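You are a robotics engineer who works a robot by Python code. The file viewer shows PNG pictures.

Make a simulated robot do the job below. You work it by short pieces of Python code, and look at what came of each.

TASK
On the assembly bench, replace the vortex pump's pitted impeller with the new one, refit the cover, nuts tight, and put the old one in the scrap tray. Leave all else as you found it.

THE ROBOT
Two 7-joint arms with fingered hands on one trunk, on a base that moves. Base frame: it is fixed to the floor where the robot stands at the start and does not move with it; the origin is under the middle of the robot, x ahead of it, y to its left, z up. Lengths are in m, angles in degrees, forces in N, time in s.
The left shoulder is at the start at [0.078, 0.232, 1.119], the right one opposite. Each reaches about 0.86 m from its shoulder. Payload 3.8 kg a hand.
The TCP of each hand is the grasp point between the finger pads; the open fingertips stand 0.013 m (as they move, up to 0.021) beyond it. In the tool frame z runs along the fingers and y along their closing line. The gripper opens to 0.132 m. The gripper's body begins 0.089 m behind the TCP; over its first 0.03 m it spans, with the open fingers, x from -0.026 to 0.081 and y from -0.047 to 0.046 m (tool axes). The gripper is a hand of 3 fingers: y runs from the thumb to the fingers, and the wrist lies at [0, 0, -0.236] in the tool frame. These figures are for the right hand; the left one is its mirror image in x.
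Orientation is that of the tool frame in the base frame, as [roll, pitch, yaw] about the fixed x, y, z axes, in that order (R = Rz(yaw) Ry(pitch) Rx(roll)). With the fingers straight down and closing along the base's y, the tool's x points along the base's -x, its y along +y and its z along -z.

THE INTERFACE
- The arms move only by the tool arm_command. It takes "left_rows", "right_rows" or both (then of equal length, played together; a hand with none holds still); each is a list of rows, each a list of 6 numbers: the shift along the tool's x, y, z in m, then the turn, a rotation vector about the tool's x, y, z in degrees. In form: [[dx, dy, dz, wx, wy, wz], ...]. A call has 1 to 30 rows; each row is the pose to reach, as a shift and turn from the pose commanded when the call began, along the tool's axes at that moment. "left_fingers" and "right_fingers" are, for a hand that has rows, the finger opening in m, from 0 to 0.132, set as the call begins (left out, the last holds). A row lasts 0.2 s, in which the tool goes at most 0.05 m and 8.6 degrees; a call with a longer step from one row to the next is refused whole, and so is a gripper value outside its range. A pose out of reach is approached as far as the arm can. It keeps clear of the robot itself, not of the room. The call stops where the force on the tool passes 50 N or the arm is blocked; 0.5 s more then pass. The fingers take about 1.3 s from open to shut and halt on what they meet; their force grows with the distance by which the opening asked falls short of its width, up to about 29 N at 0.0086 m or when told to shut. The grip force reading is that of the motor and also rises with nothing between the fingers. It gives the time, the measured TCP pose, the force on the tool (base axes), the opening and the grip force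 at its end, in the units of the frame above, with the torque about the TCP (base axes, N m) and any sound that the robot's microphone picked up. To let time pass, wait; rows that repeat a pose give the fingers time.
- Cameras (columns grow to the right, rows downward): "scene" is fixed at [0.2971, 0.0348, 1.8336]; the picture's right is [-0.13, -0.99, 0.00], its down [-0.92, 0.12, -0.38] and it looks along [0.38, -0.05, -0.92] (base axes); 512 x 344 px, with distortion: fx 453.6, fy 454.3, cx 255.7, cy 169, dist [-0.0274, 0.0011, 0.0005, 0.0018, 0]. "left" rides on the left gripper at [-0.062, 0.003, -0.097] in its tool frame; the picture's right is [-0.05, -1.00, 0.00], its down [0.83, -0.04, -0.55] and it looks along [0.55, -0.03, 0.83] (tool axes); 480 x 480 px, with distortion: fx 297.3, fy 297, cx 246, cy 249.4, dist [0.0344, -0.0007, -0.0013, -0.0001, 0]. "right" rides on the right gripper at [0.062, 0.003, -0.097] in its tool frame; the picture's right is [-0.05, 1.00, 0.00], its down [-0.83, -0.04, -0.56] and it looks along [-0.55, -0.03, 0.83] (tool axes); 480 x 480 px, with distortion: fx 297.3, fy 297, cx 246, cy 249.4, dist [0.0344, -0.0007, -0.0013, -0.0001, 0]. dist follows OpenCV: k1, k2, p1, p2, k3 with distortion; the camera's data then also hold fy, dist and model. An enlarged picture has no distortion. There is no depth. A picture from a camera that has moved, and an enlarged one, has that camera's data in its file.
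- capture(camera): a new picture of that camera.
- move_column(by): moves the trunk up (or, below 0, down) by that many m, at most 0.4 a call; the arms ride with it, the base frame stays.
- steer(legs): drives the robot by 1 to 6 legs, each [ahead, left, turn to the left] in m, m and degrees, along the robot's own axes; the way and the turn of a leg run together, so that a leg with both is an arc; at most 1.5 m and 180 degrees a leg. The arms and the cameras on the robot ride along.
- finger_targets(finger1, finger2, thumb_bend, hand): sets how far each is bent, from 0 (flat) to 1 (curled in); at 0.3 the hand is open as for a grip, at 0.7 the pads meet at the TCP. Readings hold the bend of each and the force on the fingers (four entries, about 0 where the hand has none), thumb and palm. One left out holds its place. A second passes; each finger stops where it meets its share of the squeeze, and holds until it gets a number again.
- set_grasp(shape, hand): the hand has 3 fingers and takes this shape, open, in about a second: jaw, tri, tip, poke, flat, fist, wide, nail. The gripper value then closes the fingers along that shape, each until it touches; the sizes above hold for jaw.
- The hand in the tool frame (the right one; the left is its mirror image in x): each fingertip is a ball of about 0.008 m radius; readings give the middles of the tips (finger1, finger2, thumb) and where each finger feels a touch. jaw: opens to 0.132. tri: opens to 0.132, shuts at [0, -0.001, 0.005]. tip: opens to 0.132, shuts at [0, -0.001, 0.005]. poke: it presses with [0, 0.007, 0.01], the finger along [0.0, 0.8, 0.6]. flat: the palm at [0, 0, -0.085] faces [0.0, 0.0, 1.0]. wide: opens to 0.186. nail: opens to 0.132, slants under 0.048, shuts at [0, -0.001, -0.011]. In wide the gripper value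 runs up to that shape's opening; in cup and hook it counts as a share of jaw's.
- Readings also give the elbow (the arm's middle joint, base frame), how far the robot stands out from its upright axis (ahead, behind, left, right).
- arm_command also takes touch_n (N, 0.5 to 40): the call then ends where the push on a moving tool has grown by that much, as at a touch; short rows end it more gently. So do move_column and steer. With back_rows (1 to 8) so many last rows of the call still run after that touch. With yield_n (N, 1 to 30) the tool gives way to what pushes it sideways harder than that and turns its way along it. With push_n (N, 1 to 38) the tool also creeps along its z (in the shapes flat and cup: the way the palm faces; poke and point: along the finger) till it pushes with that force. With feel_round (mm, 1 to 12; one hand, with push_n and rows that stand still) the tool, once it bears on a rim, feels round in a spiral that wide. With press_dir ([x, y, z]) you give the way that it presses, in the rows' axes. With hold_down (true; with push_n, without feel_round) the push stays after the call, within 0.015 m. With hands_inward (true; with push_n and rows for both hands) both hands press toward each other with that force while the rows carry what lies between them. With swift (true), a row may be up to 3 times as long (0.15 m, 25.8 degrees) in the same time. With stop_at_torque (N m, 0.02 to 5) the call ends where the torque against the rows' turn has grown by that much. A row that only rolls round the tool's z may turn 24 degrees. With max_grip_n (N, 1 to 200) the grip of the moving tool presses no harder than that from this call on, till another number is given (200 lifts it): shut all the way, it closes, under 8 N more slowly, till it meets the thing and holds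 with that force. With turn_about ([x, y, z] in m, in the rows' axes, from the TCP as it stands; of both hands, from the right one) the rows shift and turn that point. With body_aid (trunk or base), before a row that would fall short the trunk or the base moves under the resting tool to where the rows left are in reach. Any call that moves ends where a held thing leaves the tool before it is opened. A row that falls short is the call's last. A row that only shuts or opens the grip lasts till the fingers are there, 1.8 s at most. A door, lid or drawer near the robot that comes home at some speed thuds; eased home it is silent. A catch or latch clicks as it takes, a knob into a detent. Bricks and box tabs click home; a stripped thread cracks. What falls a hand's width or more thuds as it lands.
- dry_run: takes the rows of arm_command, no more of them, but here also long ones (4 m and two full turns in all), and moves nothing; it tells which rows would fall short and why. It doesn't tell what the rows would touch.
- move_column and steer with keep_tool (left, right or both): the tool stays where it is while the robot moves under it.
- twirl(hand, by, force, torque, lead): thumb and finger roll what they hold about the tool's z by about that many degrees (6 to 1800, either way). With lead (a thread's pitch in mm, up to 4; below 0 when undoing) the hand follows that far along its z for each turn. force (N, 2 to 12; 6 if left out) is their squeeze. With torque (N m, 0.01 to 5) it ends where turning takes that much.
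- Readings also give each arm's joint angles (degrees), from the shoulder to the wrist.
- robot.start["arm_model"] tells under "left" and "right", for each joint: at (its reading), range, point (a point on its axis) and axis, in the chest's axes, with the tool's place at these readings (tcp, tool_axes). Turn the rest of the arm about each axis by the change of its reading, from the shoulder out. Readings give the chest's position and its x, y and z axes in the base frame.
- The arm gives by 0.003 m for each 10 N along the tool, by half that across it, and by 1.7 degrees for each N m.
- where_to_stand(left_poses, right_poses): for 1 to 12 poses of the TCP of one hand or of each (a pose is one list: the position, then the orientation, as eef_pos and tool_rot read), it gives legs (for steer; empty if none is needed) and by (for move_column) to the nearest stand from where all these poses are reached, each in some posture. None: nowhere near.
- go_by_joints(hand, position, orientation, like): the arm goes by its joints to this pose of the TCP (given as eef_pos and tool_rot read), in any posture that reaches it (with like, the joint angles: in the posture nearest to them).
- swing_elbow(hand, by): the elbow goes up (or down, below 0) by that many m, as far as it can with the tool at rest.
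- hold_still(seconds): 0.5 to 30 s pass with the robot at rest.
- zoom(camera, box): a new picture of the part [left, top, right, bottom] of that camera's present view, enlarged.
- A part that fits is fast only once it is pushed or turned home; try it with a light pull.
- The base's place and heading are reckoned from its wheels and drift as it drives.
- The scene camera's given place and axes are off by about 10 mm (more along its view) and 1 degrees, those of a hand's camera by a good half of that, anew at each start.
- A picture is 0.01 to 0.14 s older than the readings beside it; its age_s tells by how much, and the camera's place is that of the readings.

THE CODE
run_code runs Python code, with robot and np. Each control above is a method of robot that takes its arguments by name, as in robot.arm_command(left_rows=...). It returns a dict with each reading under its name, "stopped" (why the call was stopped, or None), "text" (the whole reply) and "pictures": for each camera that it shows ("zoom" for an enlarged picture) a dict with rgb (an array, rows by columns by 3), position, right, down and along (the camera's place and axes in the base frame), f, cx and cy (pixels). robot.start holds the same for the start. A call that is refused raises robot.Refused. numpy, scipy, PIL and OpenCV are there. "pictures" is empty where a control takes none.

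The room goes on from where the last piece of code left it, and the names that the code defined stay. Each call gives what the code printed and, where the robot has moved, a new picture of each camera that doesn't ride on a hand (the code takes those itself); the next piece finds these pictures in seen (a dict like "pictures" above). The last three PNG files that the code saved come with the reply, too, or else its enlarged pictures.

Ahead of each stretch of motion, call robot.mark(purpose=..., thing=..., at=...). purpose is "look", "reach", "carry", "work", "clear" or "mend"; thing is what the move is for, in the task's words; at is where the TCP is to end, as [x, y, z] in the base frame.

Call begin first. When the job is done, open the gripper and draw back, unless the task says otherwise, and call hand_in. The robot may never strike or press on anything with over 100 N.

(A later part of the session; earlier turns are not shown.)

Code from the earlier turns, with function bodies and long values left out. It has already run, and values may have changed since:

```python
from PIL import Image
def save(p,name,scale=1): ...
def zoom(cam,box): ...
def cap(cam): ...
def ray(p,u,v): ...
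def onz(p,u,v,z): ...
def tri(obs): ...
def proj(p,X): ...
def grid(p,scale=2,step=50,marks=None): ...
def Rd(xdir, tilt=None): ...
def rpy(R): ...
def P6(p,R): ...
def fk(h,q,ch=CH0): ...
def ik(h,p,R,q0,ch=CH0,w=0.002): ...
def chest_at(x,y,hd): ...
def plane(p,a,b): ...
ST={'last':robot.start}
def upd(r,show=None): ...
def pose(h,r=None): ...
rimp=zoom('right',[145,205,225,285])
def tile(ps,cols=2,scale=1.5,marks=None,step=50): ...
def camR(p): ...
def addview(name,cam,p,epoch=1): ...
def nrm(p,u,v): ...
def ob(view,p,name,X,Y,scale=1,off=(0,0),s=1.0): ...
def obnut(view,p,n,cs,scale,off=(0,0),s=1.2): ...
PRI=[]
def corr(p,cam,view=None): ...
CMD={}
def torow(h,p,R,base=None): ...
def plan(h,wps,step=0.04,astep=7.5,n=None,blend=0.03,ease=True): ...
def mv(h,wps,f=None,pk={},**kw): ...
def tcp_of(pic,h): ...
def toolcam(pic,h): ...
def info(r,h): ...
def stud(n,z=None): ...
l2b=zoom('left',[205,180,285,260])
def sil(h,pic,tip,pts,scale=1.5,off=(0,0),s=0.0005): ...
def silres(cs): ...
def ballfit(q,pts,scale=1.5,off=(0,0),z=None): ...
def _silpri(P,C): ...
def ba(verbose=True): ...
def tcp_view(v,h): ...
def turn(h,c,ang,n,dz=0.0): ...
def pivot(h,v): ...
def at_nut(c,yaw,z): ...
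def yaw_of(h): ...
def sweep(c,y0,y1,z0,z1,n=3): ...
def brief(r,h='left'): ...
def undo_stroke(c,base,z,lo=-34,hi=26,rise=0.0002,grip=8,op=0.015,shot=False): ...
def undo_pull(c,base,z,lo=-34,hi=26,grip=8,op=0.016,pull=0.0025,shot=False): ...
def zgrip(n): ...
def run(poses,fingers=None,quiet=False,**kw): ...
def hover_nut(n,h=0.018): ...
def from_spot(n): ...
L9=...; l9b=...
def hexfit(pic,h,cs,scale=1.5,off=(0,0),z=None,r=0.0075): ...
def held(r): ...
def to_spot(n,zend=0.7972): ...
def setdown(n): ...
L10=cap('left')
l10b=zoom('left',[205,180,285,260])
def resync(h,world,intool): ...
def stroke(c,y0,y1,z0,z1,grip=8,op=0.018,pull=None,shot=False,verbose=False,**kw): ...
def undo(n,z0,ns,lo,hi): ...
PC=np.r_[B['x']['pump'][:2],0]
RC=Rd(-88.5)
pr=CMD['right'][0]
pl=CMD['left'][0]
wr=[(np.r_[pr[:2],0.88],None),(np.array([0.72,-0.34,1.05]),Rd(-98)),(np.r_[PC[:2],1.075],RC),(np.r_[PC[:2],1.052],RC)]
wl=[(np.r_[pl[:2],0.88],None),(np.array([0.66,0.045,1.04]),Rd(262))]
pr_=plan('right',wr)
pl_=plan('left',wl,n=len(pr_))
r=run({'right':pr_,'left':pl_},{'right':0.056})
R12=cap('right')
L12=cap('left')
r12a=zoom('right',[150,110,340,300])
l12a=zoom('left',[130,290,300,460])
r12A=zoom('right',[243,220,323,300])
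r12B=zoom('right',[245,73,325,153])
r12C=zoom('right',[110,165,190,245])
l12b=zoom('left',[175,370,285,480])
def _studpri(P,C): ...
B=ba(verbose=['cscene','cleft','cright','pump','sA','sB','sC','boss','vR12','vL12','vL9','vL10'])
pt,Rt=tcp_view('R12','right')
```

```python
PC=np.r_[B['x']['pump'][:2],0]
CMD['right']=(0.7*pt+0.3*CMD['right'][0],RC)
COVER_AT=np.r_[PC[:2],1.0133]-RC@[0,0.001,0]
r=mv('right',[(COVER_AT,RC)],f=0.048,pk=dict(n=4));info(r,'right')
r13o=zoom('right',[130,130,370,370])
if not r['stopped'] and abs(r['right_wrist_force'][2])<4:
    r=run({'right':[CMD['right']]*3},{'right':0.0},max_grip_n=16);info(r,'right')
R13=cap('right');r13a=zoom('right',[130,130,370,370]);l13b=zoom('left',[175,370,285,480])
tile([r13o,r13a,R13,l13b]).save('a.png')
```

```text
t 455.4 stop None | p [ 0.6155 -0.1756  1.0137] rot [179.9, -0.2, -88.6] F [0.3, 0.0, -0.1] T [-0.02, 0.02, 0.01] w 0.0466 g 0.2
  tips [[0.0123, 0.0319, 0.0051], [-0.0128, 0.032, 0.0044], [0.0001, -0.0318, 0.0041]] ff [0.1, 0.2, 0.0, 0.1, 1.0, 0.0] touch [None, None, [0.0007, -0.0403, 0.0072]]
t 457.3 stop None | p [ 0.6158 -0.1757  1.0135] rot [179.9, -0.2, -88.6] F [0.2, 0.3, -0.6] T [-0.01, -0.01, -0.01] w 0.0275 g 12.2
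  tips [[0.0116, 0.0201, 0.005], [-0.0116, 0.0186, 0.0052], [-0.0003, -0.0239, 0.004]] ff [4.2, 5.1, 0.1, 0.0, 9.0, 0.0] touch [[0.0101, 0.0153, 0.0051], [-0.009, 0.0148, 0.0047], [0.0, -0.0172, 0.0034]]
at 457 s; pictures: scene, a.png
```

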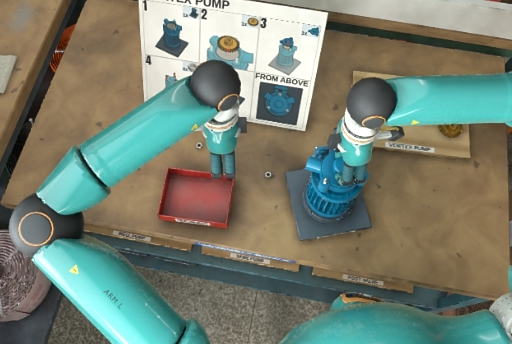

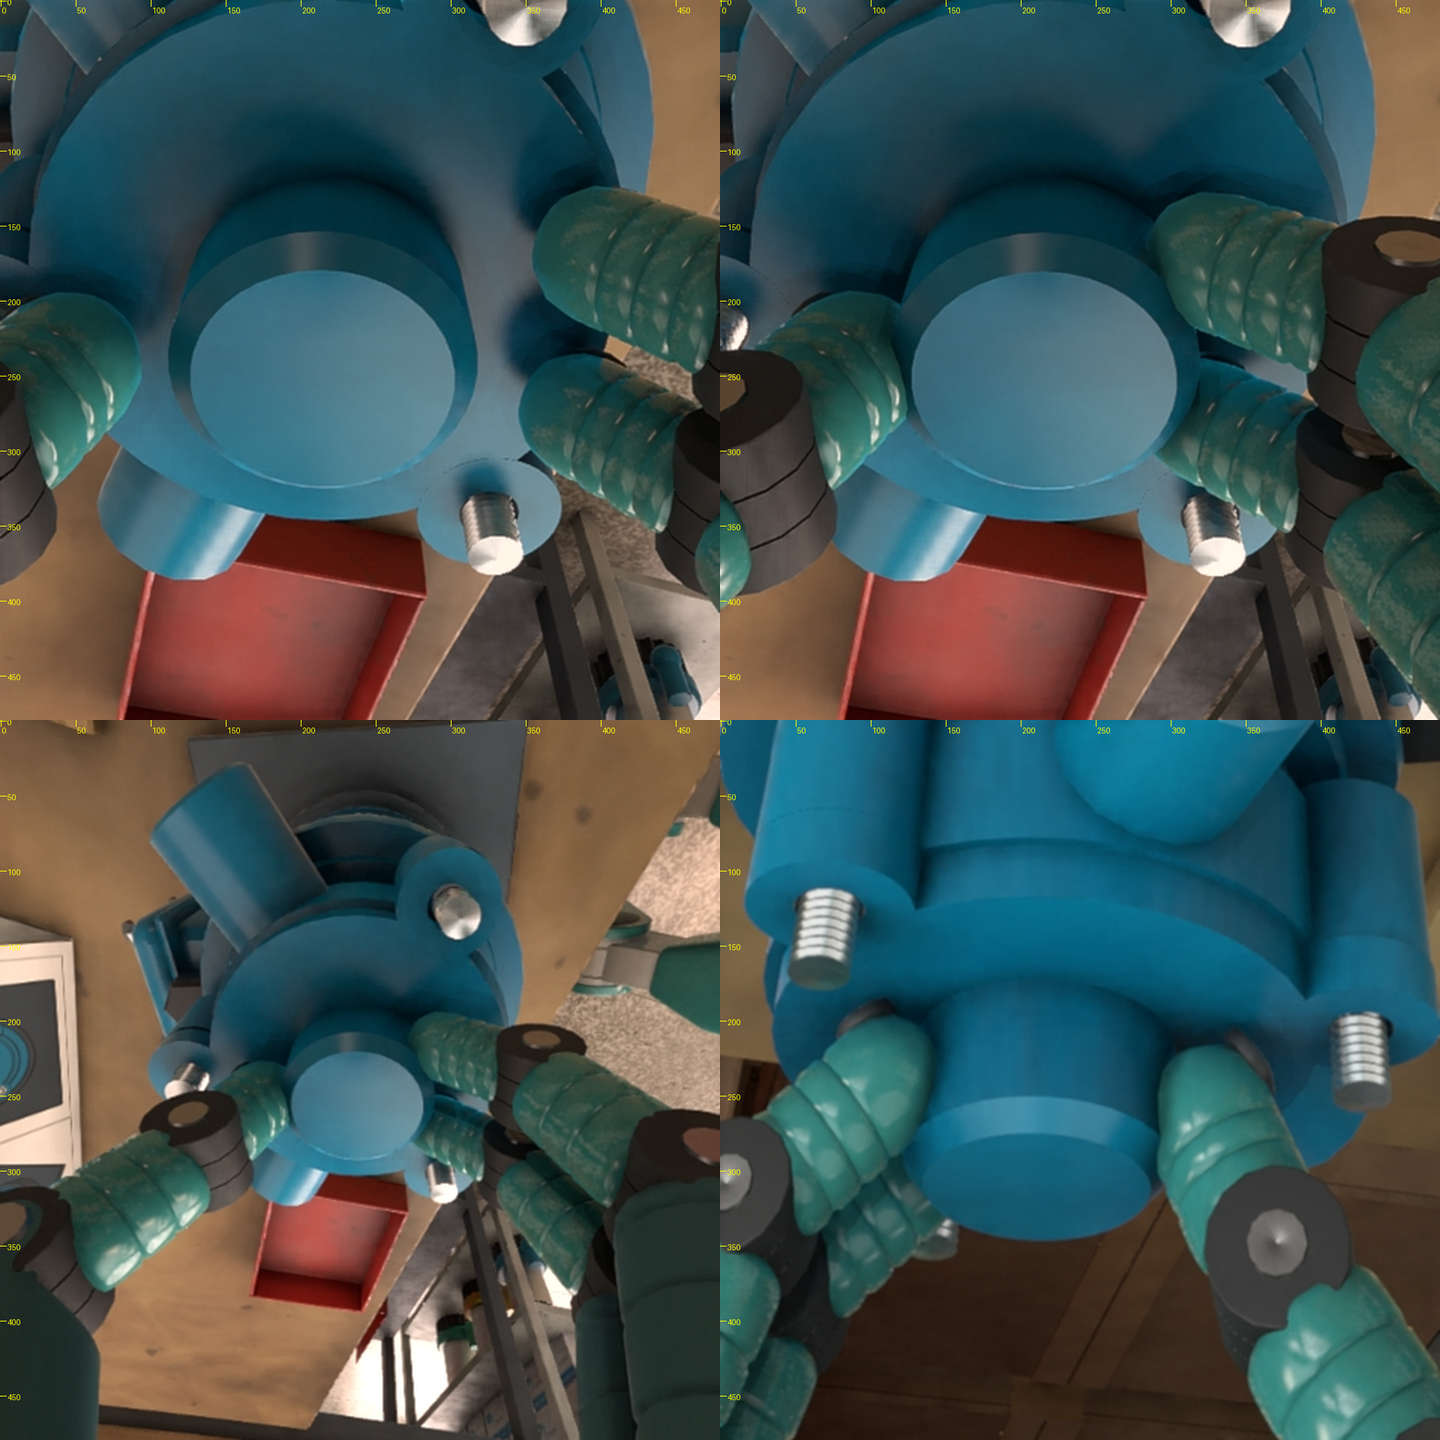

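```python
REFC={'A':zoom('right',[255,270,335,350]),'B':zoom('right',[262,80,342,160]),'C':zoom('right',[88,195,168,275]),'all':R13}
robot.mark(purpose='carry',thing='cover',at=[0.59,-0.40,0.822])
r=run({'right':[(COVER_AT+[0,0,d],RC) for d in(0.002,0.005,0.009,0.014,0.019,0.024,0.029,0.034)]},touch_n=12);info(r,'right')
R14=cap('right');l14b=zoom('left',[165,360,285,480])
tile([R14,l14b,REFC['A'],REFC['B']]).save('a.png')
```

```text
t 459.3 stop None | p [ 0.6154 -0.1755  1.0477] rot [179.9, -0.2, -88.6] F [-0.7, 0.5, -2.9] T [-0.01, -0.01, -0.02] w 0.0248 g 15.9
  tips [[0.0115, 0.0185, 0.0049], [-0.0123, 0.0172, 0.0054], [0.0003, -0.0207, 0.0029]] ff [7.0, 7.2, 0.0, 0.1, 13.3, 0.0] touch [[0.0101, 0.0153, 0.0051], [-0.0093, 0.0154, 0.0053], [0.0004, -0.0175, 0.003]]
at 459 s; pictures: scene, a.png
```

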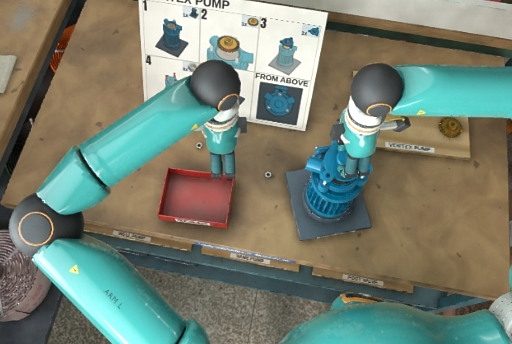

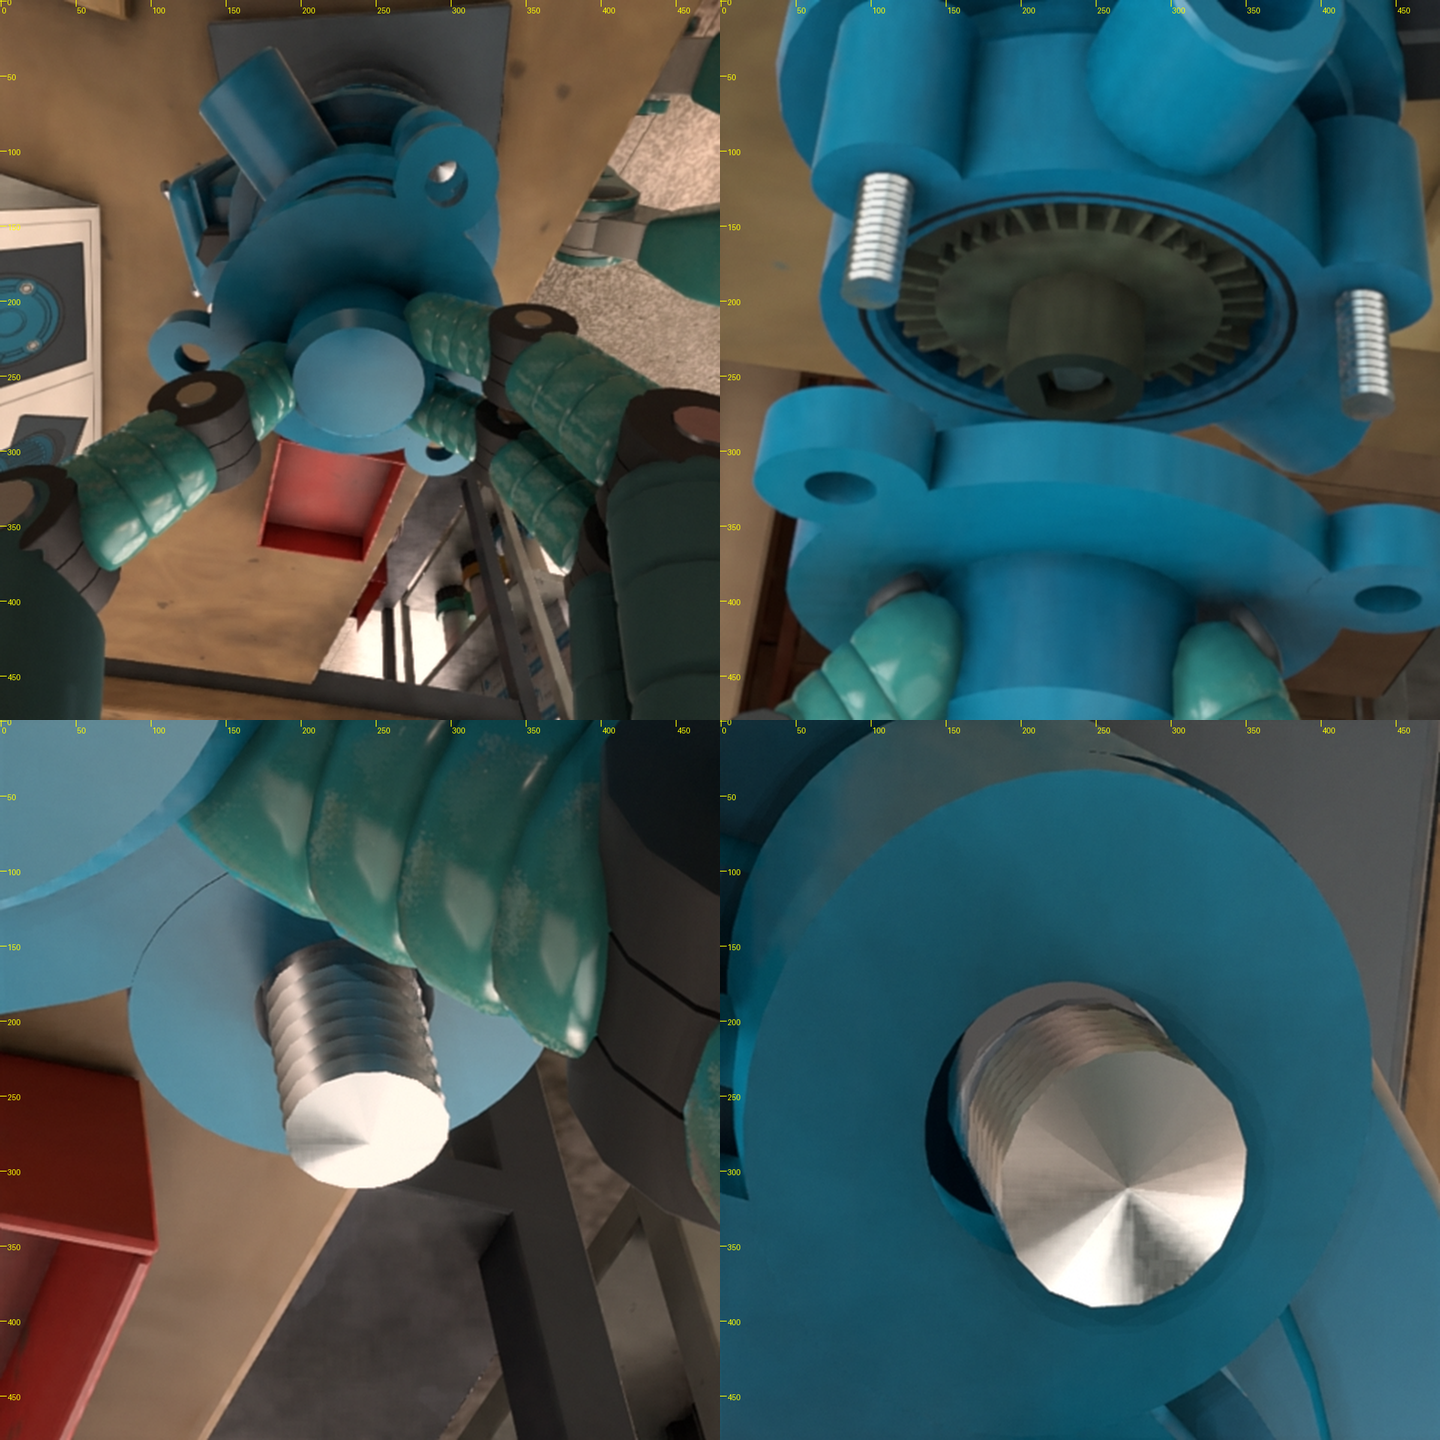

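```python
COVER_BENCH=np.array([0.585,-0.405])
r=upd(robot.set_grasp(shape='jaw',hand='left'))
RI=Rd(252.5)
pr=CMD['right'][0]
wr=[(np.array([0.60,-0.33,1.055]),RC),(np.r_[COVER_BENCH,0.96],RC),(np.r_[COVER_BENCH,0.833],RC)]
pr_=plan('right',wr,step=0.033)
wl=[(np.r_[PC[:2]+[0.005,0.03],1.06],RI),(np.r_[PC[:2],1.043],RI)]
pl_=plan('left',wl,n=len(pr_)-3);pl_=[CMD['left']]*3+pl_
print(robot.dry_run(right_rows=[torow('right',*x) for x in pr_],left_rows=[torow('left',*x) for x in pl_])['text'][:100])
r=run({'right':pr_,'left':pl_},{'left':0.038});info(r,'right')
if not r['stopped']:
    r=mv('right',[(np.r_[COVER_BENCH,0.815],RC)],pk=dict(n=7,ease=False),touch_n=3.5);info(r,'right')
R15=cap('right');L15=cap('left');l15a=zoom('left',[150,90,350,290]);l15b=zoom('left',[205,160,285,240])
tile([R15,L15,l15a,l15b]).save('a.png')
```

```text
every row is in reach
left fingertips at the last pose, as now bent (base frame): [[0.553, -0.145, 1
t 463.6 stop None | p [ 0.5838 -0.4038  0.8332] rot [179.9, -0.2, -88.6] F [0.1, -0.7, -3.2] T [0.0, 0.0, 0.0] w 0.0249 g 16.0
t 463.6 stop None | p [ 0.6138 -0.1765  1.0434] rot [179.9, 0.1, -107.3] F [-0.6, 0.1, 1.4] T [-0.03, 0.0, -0.01] w 0.0387 g 0.1
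  tips [[0.0115, 0.0185, 0.0049], [-0.0123, 0.0172, 0.0054], [0.0003, -0.0207, 0.0029]] ff [7.5, 7.2, 0.0, 0.0, 13.3, 0.0] touch [[0.0094, 0.0148, 0.0051], [-0.0081, 0.0149, 0.0052], [0.0003, -0.0171, 0.0034]]
t 465.4 stop stopped in row 6 (right hand): the force on the tool changed by as much as was asked; the commanded pose now lies on the row's line, as far along as the tool got | p [ 0.5863 -0.4048  0.8221] rot [179.8, -0.3, -88.6] F [-0.9, 0.1, -1.6] T [0.01, 0.02, -0.05] w 0.0247 g 16.2
  tips [[0.0115, 0.0185, 0.0049], [-0.0123, 0.0172, 0.0054], [0.0001, -0.022, 0.004]] ff [8.2, 7.9, 0.0, 0.0, 14.5, 0.0] touch [[0.0096, 0.0145, 0.0046], [-0.0092, 0.0152, 0.0044], [-0.0004, -0.0183, 0.0027]]
at 465 s; pictures: scene, a.png
```

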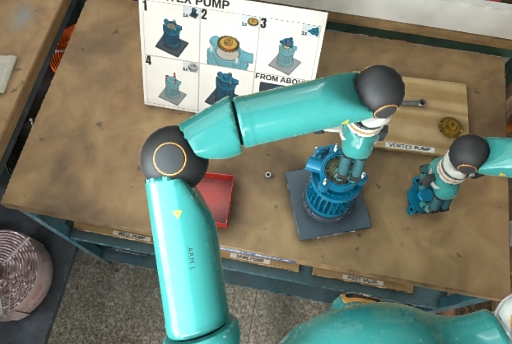

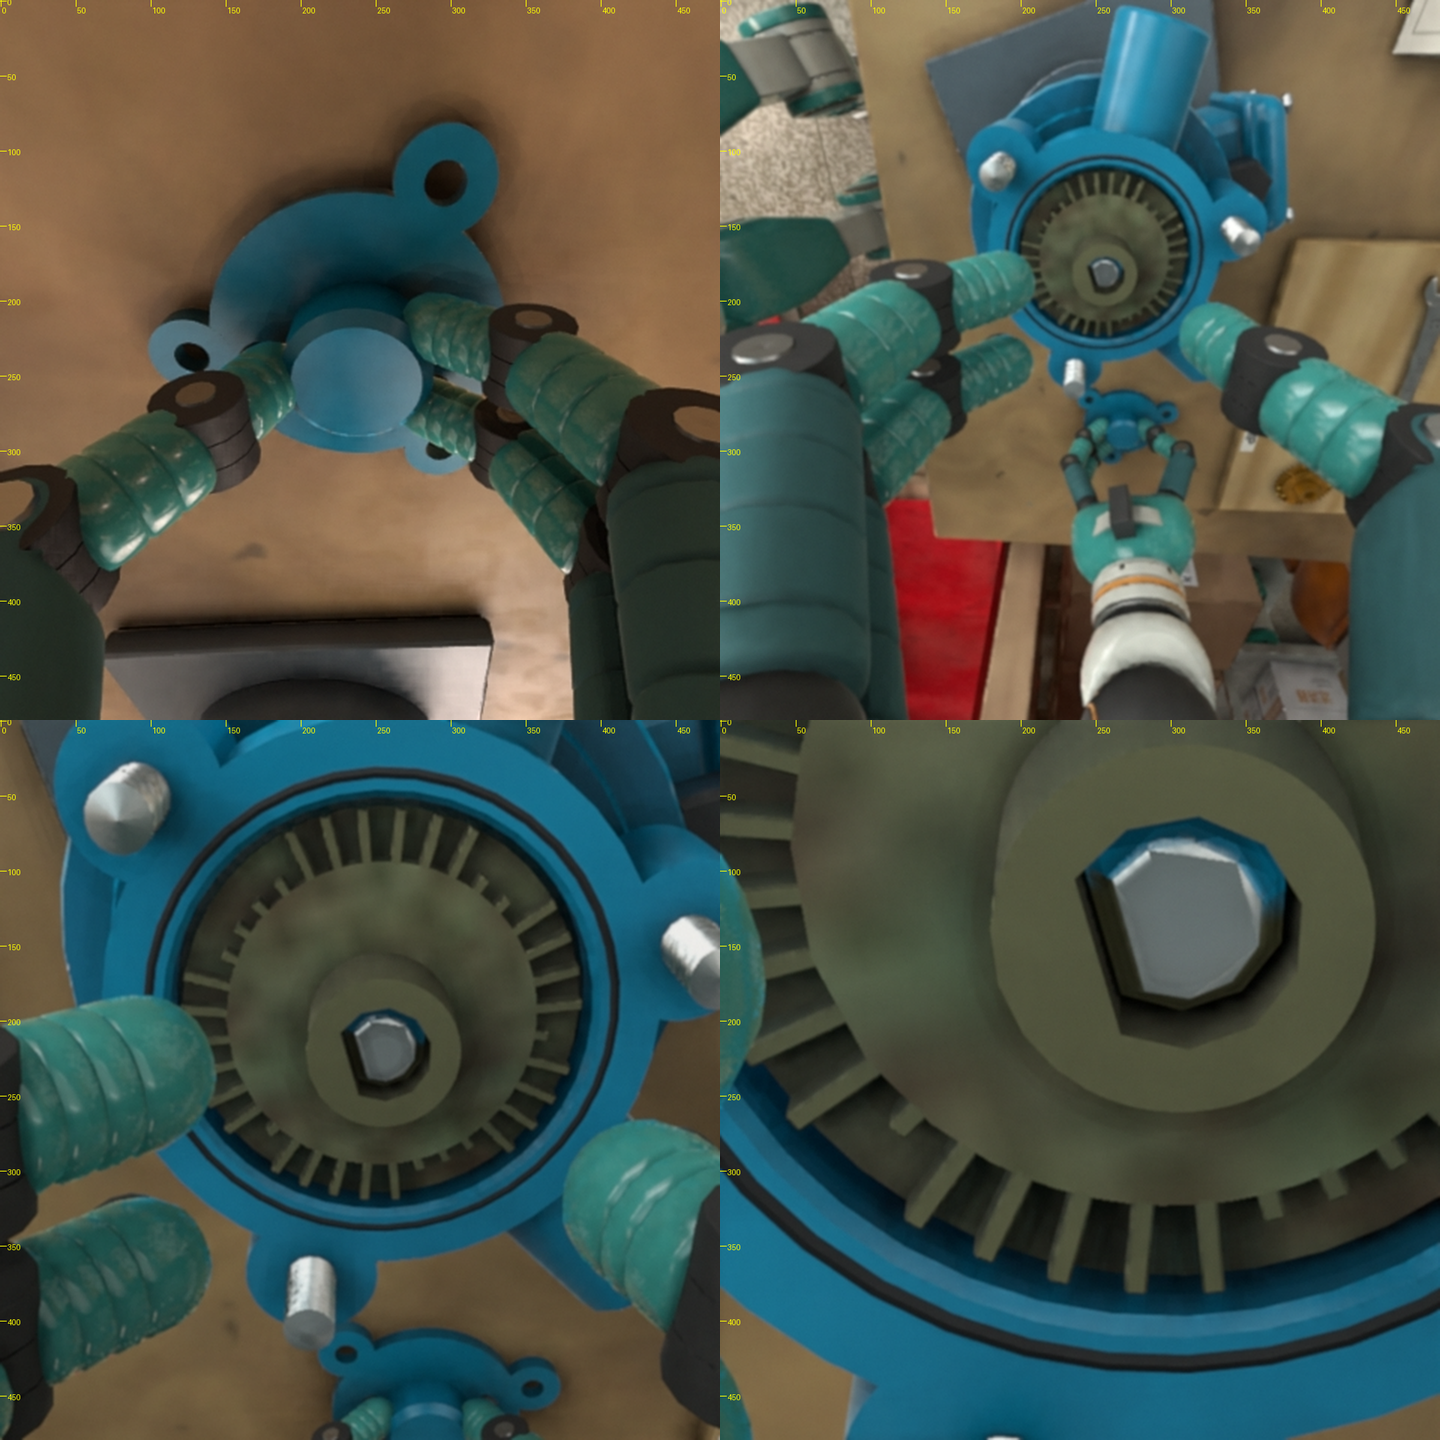

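```python
addview('L15','left',L15)
ob('L15',l15a,'sA',117,818,1.5,(0,720),s=2);ob('L15',l15a,'sB',310,1329,1.5,(0,720),s=2);ob('L15',L15,'sC',1247,241,1.5,(720,0),s=1.2)
ob('L15',l15b,'ohub',1183,929,1.5,(720,720),s=2)
addview('L14','left',l14b);ob('L14',l14b,'ohub',1074,387,1.5,(720,0),s=2);ob('L14',l14b,'sA',869,295,1.5,(720,0),s=2);ob('L14',l14b,'sC',1369,407,1.5,(720,0),s=2)
B=ba(verbose=['pump','ohub','vL15','sA'])
q=corr(l15b,'left','L15');zh=B['x']['ohub'][2]
T=lambda q,X,Y,z,off=(0,0),s=1.5: onz(q,(X-off[0])/s-.5,(Y-off[1])/s-.5,z)
a=T(q,1076,878,zh,(720,720));b=T(q,1121,1032,zh,(720,720));print(a,b,'flat len',np.linalg.norm(a-b),'normal',np.degrees(np.arctan2(*(b-a)[1::-1]))-90,'dist',(a+b)/2-B['x']['ohub'])
print('hub dia',np.linalg.norm(T(q,991,929,zh,(720,720))-T(q,1375,929,zh,(720,720))))
for X,Y in [(1126,830),(1198,817),(1268,842),(1302,903),(1297,972),(1257,1027),(1190,1048)]: v=T(q,X,Y,zh,(720,720))-B['x']['ohub'];print(np.linalg.norm(v).round(4),np.degrees(np.arctan2(v[1],v[0])).round(0))
q=corr(l15a,'left','L15')
# disc top and casing rim heights from the circles being centred on the axis
for nm,p1,p2 in [('disc',(382,861),(382,1163)),('oring',(381,772),(381,1228))]:
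    best=min(((np.linalg.norm((T(q,*p1,z,(0,720))+T(q,*p2,z,(0,720)))[:2]/2-B['x']['pump'][:2]),z) for z in np.arange(0.975,1.0,0.0002)));z=best[1];print(nm,best,np.linalg.norm(T(q,*p1,z,(0,720))-T(q,*p2,z,(0,720))))
pt,Rt=tcp_view('L15','left');print(pt,rpy(Rt),CMD['left'][0])
```

```text
rms 0.7166795518790208 sil 0.640188702095065
vL15 [-0.0003 -0.0008  0.0007 -0.0004  0.0001 -0.0004] +- [0.0005 0.0007 0.0008 0.0018 0.0017 0.0017]
pump [ 0.6151 -0.1775  0.0246  0.0442  1.0055  0.0075  0.0279  0.0245  0.0304] +- [0.0004 0.0005 0.0024 0.0001 0.0006 0.     0.0059 0.0062 0.0064]
ohub [ 0.6151 -0.1776  1.0036] +- [0.0005 0.0007 0.0009]
sA [ 0.5921 -0.1399  1.0087] +- [0.0005 0.0005 0.0006]
[ 0.6102 -0.1734  1.0036] [ 0.6104 -0.1826  1.0036] flat len 0.009276249520764761 normal -178.89276201390481 dist [-0.0048 -0.0004  0.    ]
hub dia 0.020996554722988454
0.0064 105.0
0.0063 69.0
0.0066 33.0
0.0066 -1.0
0.0068 -36.0
0.0071 -68.0
0.007 -100.0
disc (np.float64(0.00010649156119472855), np.float64(0.9923999999999981)) 0.04489915534100159
oring (np.float64(7.588919046432829e-05), np.float64(0.9937999999999979)) 0.06685985833206441
[ 0.6138 -0.1778  1.0453] [-179.9661    0.0238 -107.3831] [ 0.615  -0.1777  1.043 ]
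at 465 s; pictures: none, as the robot has not moved
```

```python
PC=np.r_[B['x']['pump'][:2],0];FLAT=181.3
CMD['left']=(0.75*pt+0.25*CMD['left'][0],RI)
OLD_AT=np.r_[PC[:2],1.0042]-RI@[0,0.0015,0]
robot.mark(purpose='reach',thing='pitted impeller',at=OLD_AT.tolist())
pr=CMD['right'][0]
pl_=plan('left',[(OLD_AT,RI)],n=5)
r=run({'left':pl_,'right':[(pr-[0,0,0.0008],RC)]*5},{'left':0.031});info(r,'left')
COVER_DOWN=(CMD['right'][0].copy(),RC.copy())
l16o=zoom('left',[130,130,370,370])
if not r['stopped'] and abs(r['left_wrist_force'][2])<4:
    r=run({'left':[CMD['left']]*3},{'left':0.0},max_grip_n=12);info(r,'left')
    r=run({'right':[CMD['right']]*2},{'right':0.046});info(r,'right')
L16=cap('left');l16a=zoom('left',[130,130,370,370]);R16=cap('right')
tile([l16o,l16a,R16]).save('a.png')
```

```text
t 466.8 stop None | p [ 0.6169 -0.1777  1.0044] rot [180.0, 0.1, -107.3] F [0.0, -0.1, 1.9] T [-0.01, -0.03, 0.0] w 0.0314 g 0.1
t 466.8 stop None | p [ 0.5841 -0.4041  0.8226] rot [179.8, -0.3, -88.6] F [0.4, 0.2, -0.7] T [-0.03, 0.08, 0.02] w 0.0247 g 15.7
  tips [[-0.0115, 0.0227, 0.0045], [0.0111, 0.023, 0.0047], [-0.0001, -0.024, 0.004]] ff [0.0, 0.2, 0.0, 0.1, 2.1, 0.1] touch [None, None, [0.0015, -0.0272, 0.0141]]
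t 467.9 stop None | p [ 0.6172 -0.1778  1.0049] rot [-179.9, 0.1, -107.3] F [0.0, -0.3, 3.2] T [-0.02, -0.02, 0.03] w 0.0137 g 9.3
  tips [[-0.0119, 0.0164, 0.0055], [0.0117, 0.0143, 0.0066], [-0.0001, -0.0163, 0.0037]] ff [0.3, 2.6, 0.1, 0.0, 2.9, 0.0] touch [[-0.0069, 0.0101, 0.0052], [0.0093, 0.0112, 0.0106], [0.0017, -0.0159, 0.0119]]
t 469.6 stop None | p [ 0.5845 -0.4028  0.8212] rot [179.8, -0.2, -88.6] F [-0.5, 0.1, 0.4] T [0.0, 0.03, 0.0] w 0.047 g 0.0
  tips [[0.0121, 0.0309, 0.0046], [-0.0121, 0.0319, 0.005], [0.0004, -0.0324, 0.0037]] ff [0.1, 0.6, 0.0, 0.0, 0.0, 0.0] touch [None, [-0.0136, 0.0318, 0.0138], None]
at 470 s; pictures: scene, a.png
```

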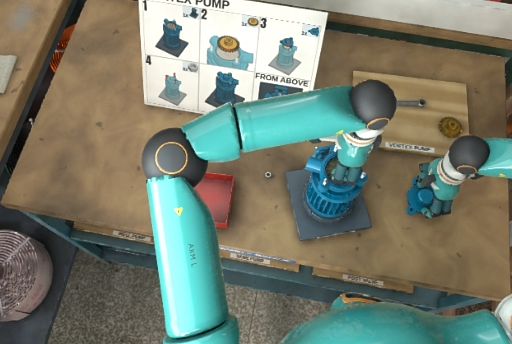

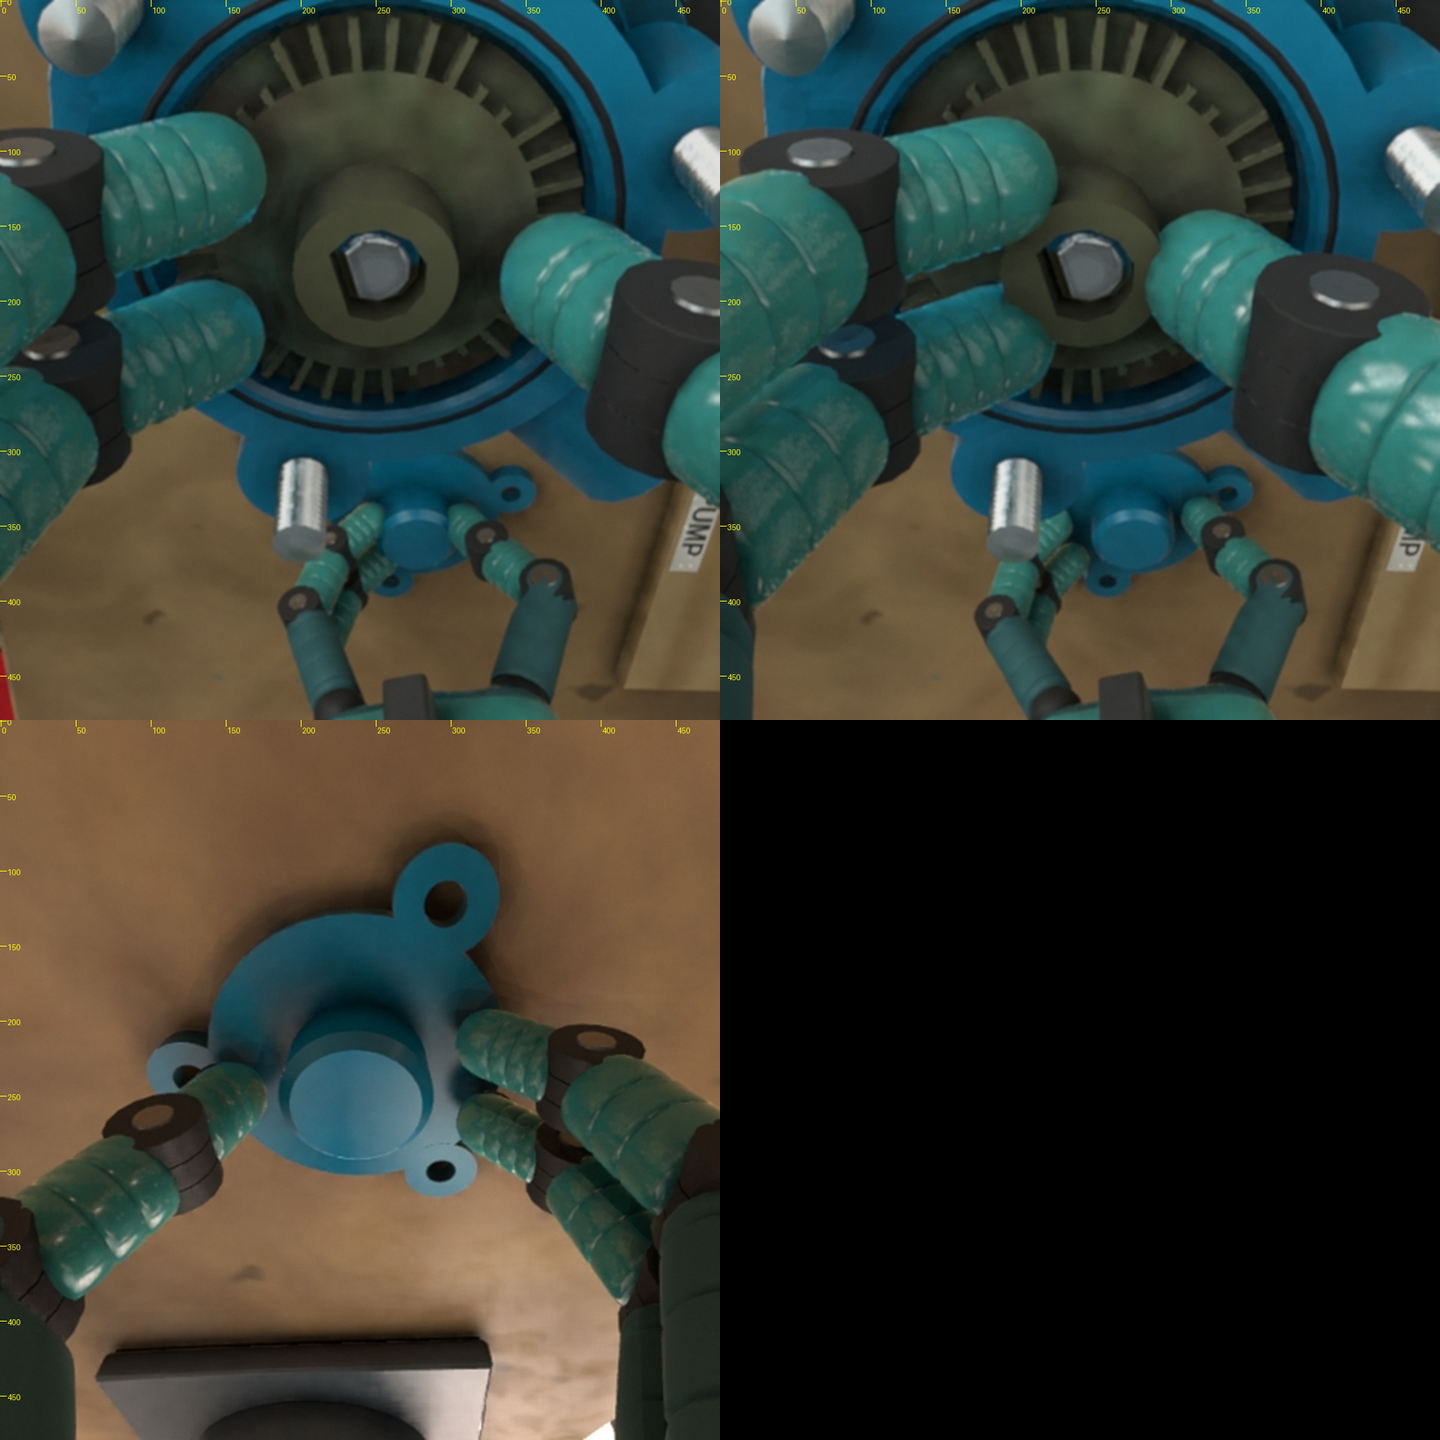

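```python
info(ST['last'],'left');print(ST['last']['left_grip_width'],ST['last']['left_grasp_force'])
robot.mark(purpose='carry',thing='pitted impeller',at=[0.665,0.123,0.825])
r=run({'left':[(OLD_AT+[0,0,d],RI) for d in(0.002,0.005,0.009,0.014,0.019,0.024,0.029,0.034)]},touch_n=12);info(r,'left')
L17=cap('left');l17a=zoom('left',[130,130,370,370])
tile([L17,l17a,zoom('scene',[295,120,385,200])]).save('a.png')
```

```text
tips [[-0.0113, 0.0147, 0.005], [0.0117, 0.0154, 0.0054], [-0.0005, -0.0136, 0.0034]] ff [4.8, 4.8, 0.0, 0.0, 13.1, 0.0] touch [[-0.0083, 0.01, 0.0056], [0.0066, 0.0097, 0.0045], [-0.0001, -0.0096, 0.0058]]
0.0134 11.7
t 471.5 stop None | p [ 0.616  -0.1769  1.039 ] rot [-180.0, 0.2, -107.3] F [1.1, -0.1, -1.7] T [0.03, 0.0, -0.02] w 0.0133 g 11.8
  tips [[-0.0113, 0.0147, 0.005], [0.0117, 0.0154, 0.0054], [-0.0005, -0.0136, 0.0034]] ff [5.6, 5.2, 0.1, 0.0, 10.1, 0.0] touch [[-0.0081, 0.0095, 0.0057], [0.0075, 0.0103, 0.0054], [0.0, -0.008, 0.0035]]
at 472 s; pictures: scene, a.png
```

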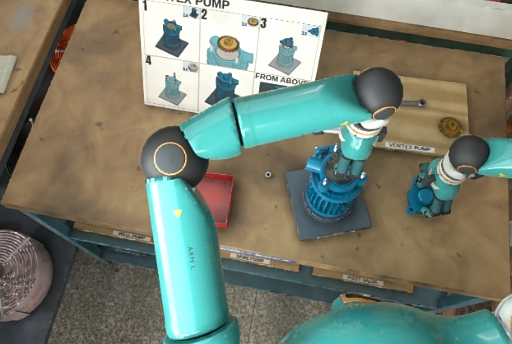

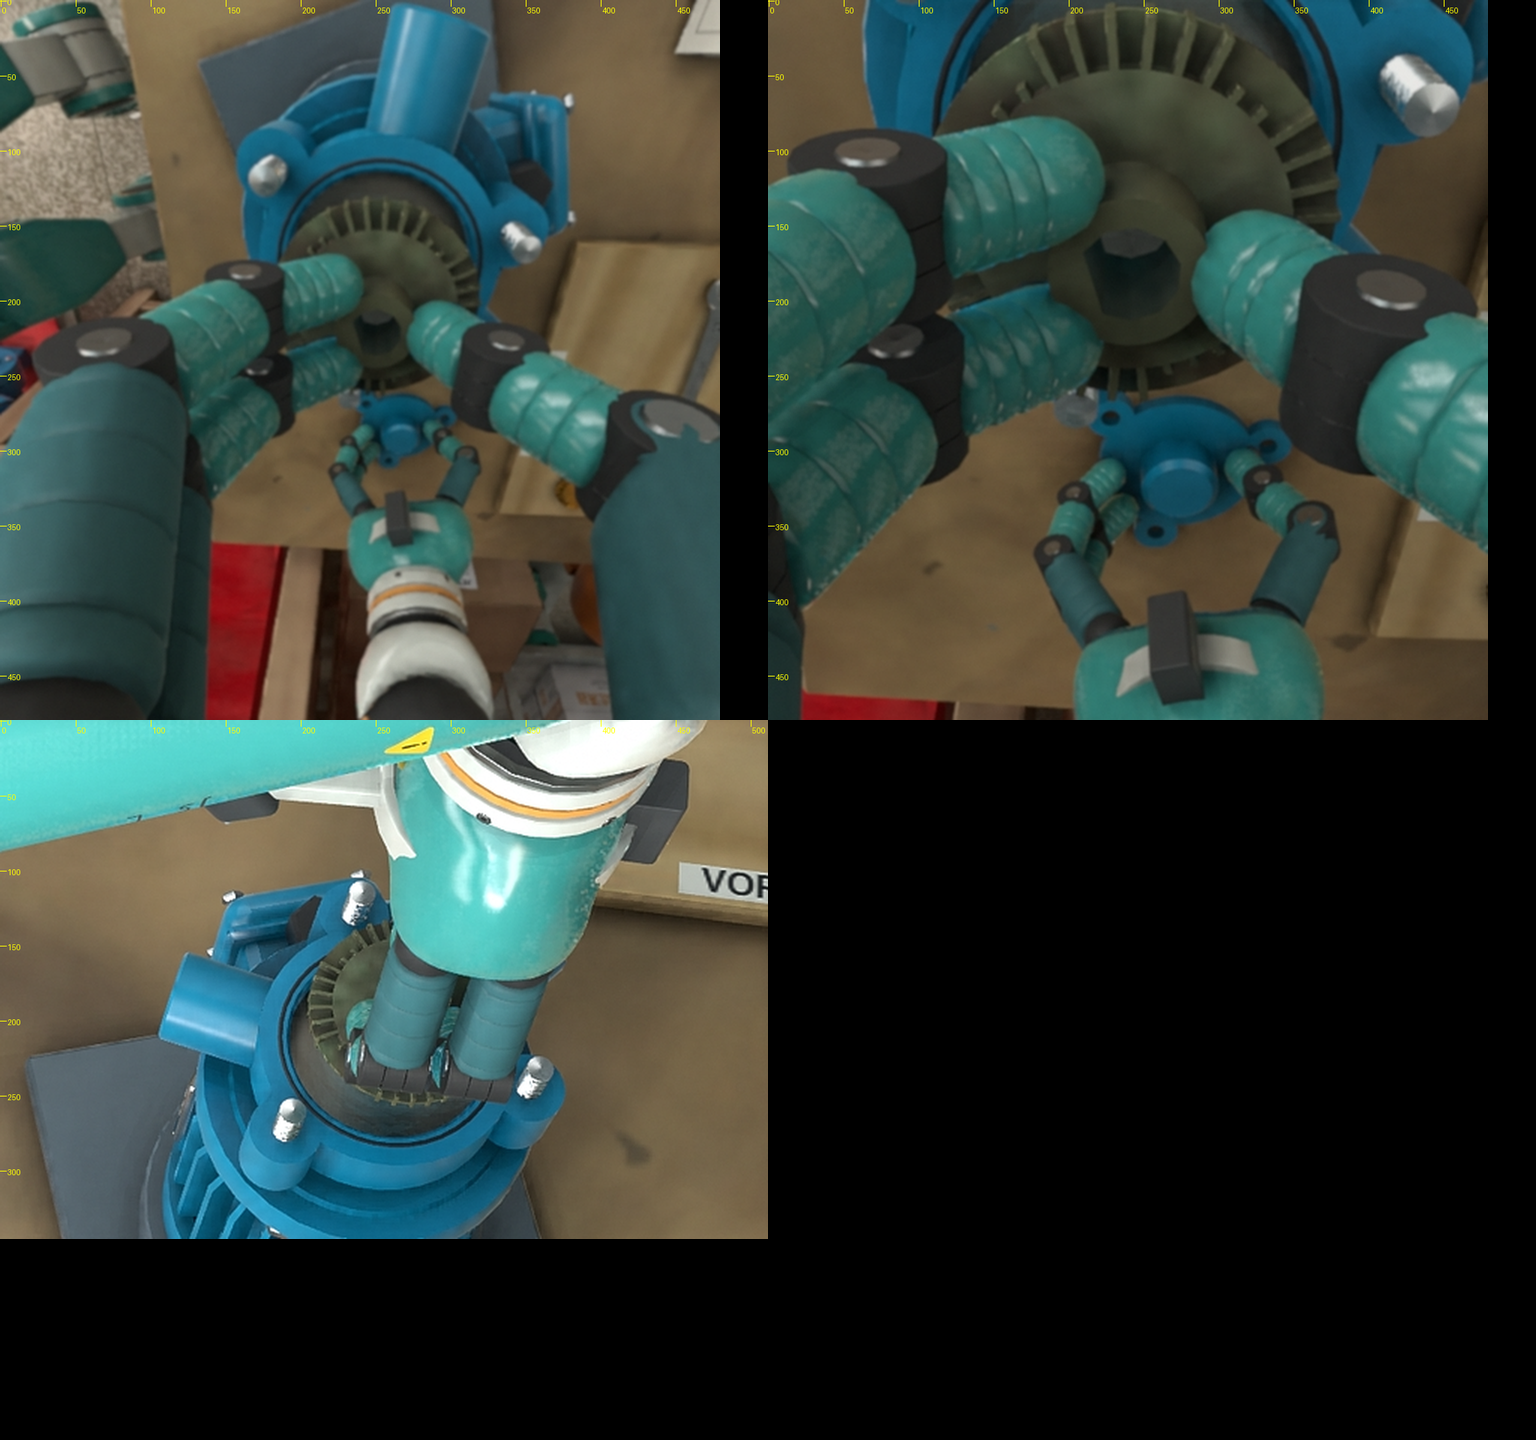

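```python
s7=zoom('scene',[440,112,466,138])
def crop(p,box,k):
    im=Image.fromarray(p['rgb']).crop(box);return im.resize((im.width*k,im.height*k),Image.BICUBIC)
o=Image.new('RGB',(1400,700));o.paste(crop(rimp,(190,235,290,335),7),(0,0))
hub=B['x']['hub'];u=proj(corr(s7,'scene'),hub)[0];print(u,hub);bx=(int(u[0])-50,int(u[1])-50,int(u[0])+50,int(u[1])+50);o.paste(crop(s7,bx,7),(700,0));o.save('a.png');print(bx)
```

```text
[251.4812 158.3275] [ 0.7528 -0.5254  0.8297]
(201, 108, 301, 208)
at 472 s; pictures: a.png
```

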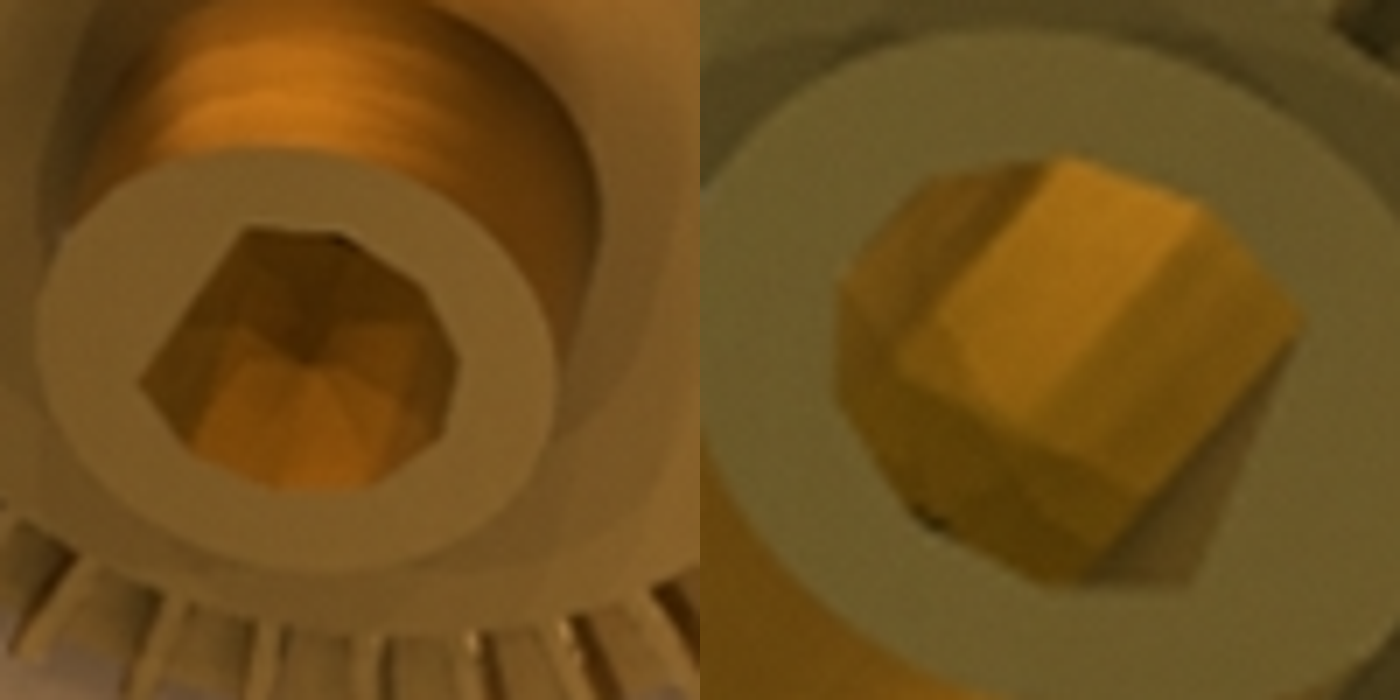

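```python
zh=0.8322
for q,bx0,off,pp in [(corr(rimp,'right','R1'),(190,235),0,[(243,230),(138,382)]),(corr(s7,'scene'),bx[:2],700,[(1307,320),(1192,585)])]:
    P=[onz(q,bx0[0]+(X-off)/7-.5,bx0[1]+Y/7-.5,hub[2]) for X,Y in pp];m=(P[0]+P[1])/2-hub;d=P[1]-P[0];n=np.array([d[1],-d[0]]);n*=np.sign(n@m[:2])
    print(np.degrees(np.arctan2(n[1],n[0])),np.linalg.norm(d),m)
```

```text
-127.6157058098593 0.009118968708407152 [-0.0027 -0.0037  0.    ]
-127.94538493170518 0.009149866771868482 [-0.0036 -0.0042  0.    ]
at 472 s; pictures: none, as the robot has not moved
```

```python
TRAY=np.array([0.664,0.123]);RT=Rd(165);RN=Rd(303.4)
pl=CMD['left'][0];pr=CMD['right'][0]
wl=[(np.r_[pl[:2],1.055],None),(np.array([0.645,0.0,1.045]),Rd(215)),(np.r_[TRAY,0.92],RT),(np.r_[TRAY,0.835],RT)]
wr=[(np.r_[pr[:2],0.875],None),(np.array([0.70,-0.49,0.905]),Rd(295)),(np.r_[hub[:2],0.895],RN),(np.r_[hub[:2],0.868],RN)]
pl_=plan('left',wl,step=0.035);pr_=plan('right',wr,n=len(pl_))
print(robot.dry_run(right_rows=[torow('right',*x) for x in pr_],left_rows=[torow('left',*x) for x in pl_])['text'][:60])
r=run({'right':pr_,'left':pl_});info(r,'left')
if not r['stopped']:
    r=mv('left',[(np.r_[TRAY,0.815],RT)],pk=dict(n=7,ease=False),touch_n=2.5);info(r,'left')
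R18=cap('right');L18=cap('left');r18a=zoom('right',[150,90,350,290]);r18b=zoom('right',[205,160,285,240]);s8=zoom('scene',[305,140,370,200])
tile([L18,r18a,r18b,s8]).save('a.png')
```

```text
every row is in reach
left fingertips at the last pose, as n
t 475.2 stop None | p [ 0.7514 -0.5246  0.8682] rot [179.8, 0.2, -56.9] F [0.3, -0.9, -0.9] T [0.03, -0.03, 0.0] w 0.0465 g 0.1
t 475.2 stop None | p [0.6632 0.1233 0.8356] rot [179.9, -0.1, 165.3] F [0.8, -0.5, -1.3] T [-0.01, -0.01, 0.05] w 0.0132 g 12.3
  tips [[-0.0113, 0.0147, 0.005], [0.0117, 0.0154, 0.0054], [-0.0005, -0.0136, 0.0034]] ff [5.7, 5.2, 0.0, 0.1, 9.9, 0.1] touch [[-0.008, 0.0102, 0.0049], [0.0074, 0.0099, 0.0049], [0.0002, -0.0077, 0.0038]]
t 476.9 stop stopped in row 6 (left hand): the force on the tool changed by as much as was asked; the commanded pose now lies on the row's line, as far along as the tool got | p [0.6618 0.1236 0.824 ] rot [180.0, 0.0, 165.3] F [0.2, 0.7, -0.2] T [-0.09, 0.06, -0.02] w 0.0132 g 12.0
  tips [[-0.0113, 0.0147, 0.005], [0.0125, 0.0136, 0.0049], [-0.0005, -0.0136, 0.0034]] ff [6.3, 5.4, 0.0, 0.0, 11.8, 0.0] touch [[-0.008, 0.0099, 0.0051], [0.0076, 0.0103, 0.0054], [0.0001, -0.0093, 0.0052]]
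at 477 s; pictures: scene, a.png
```

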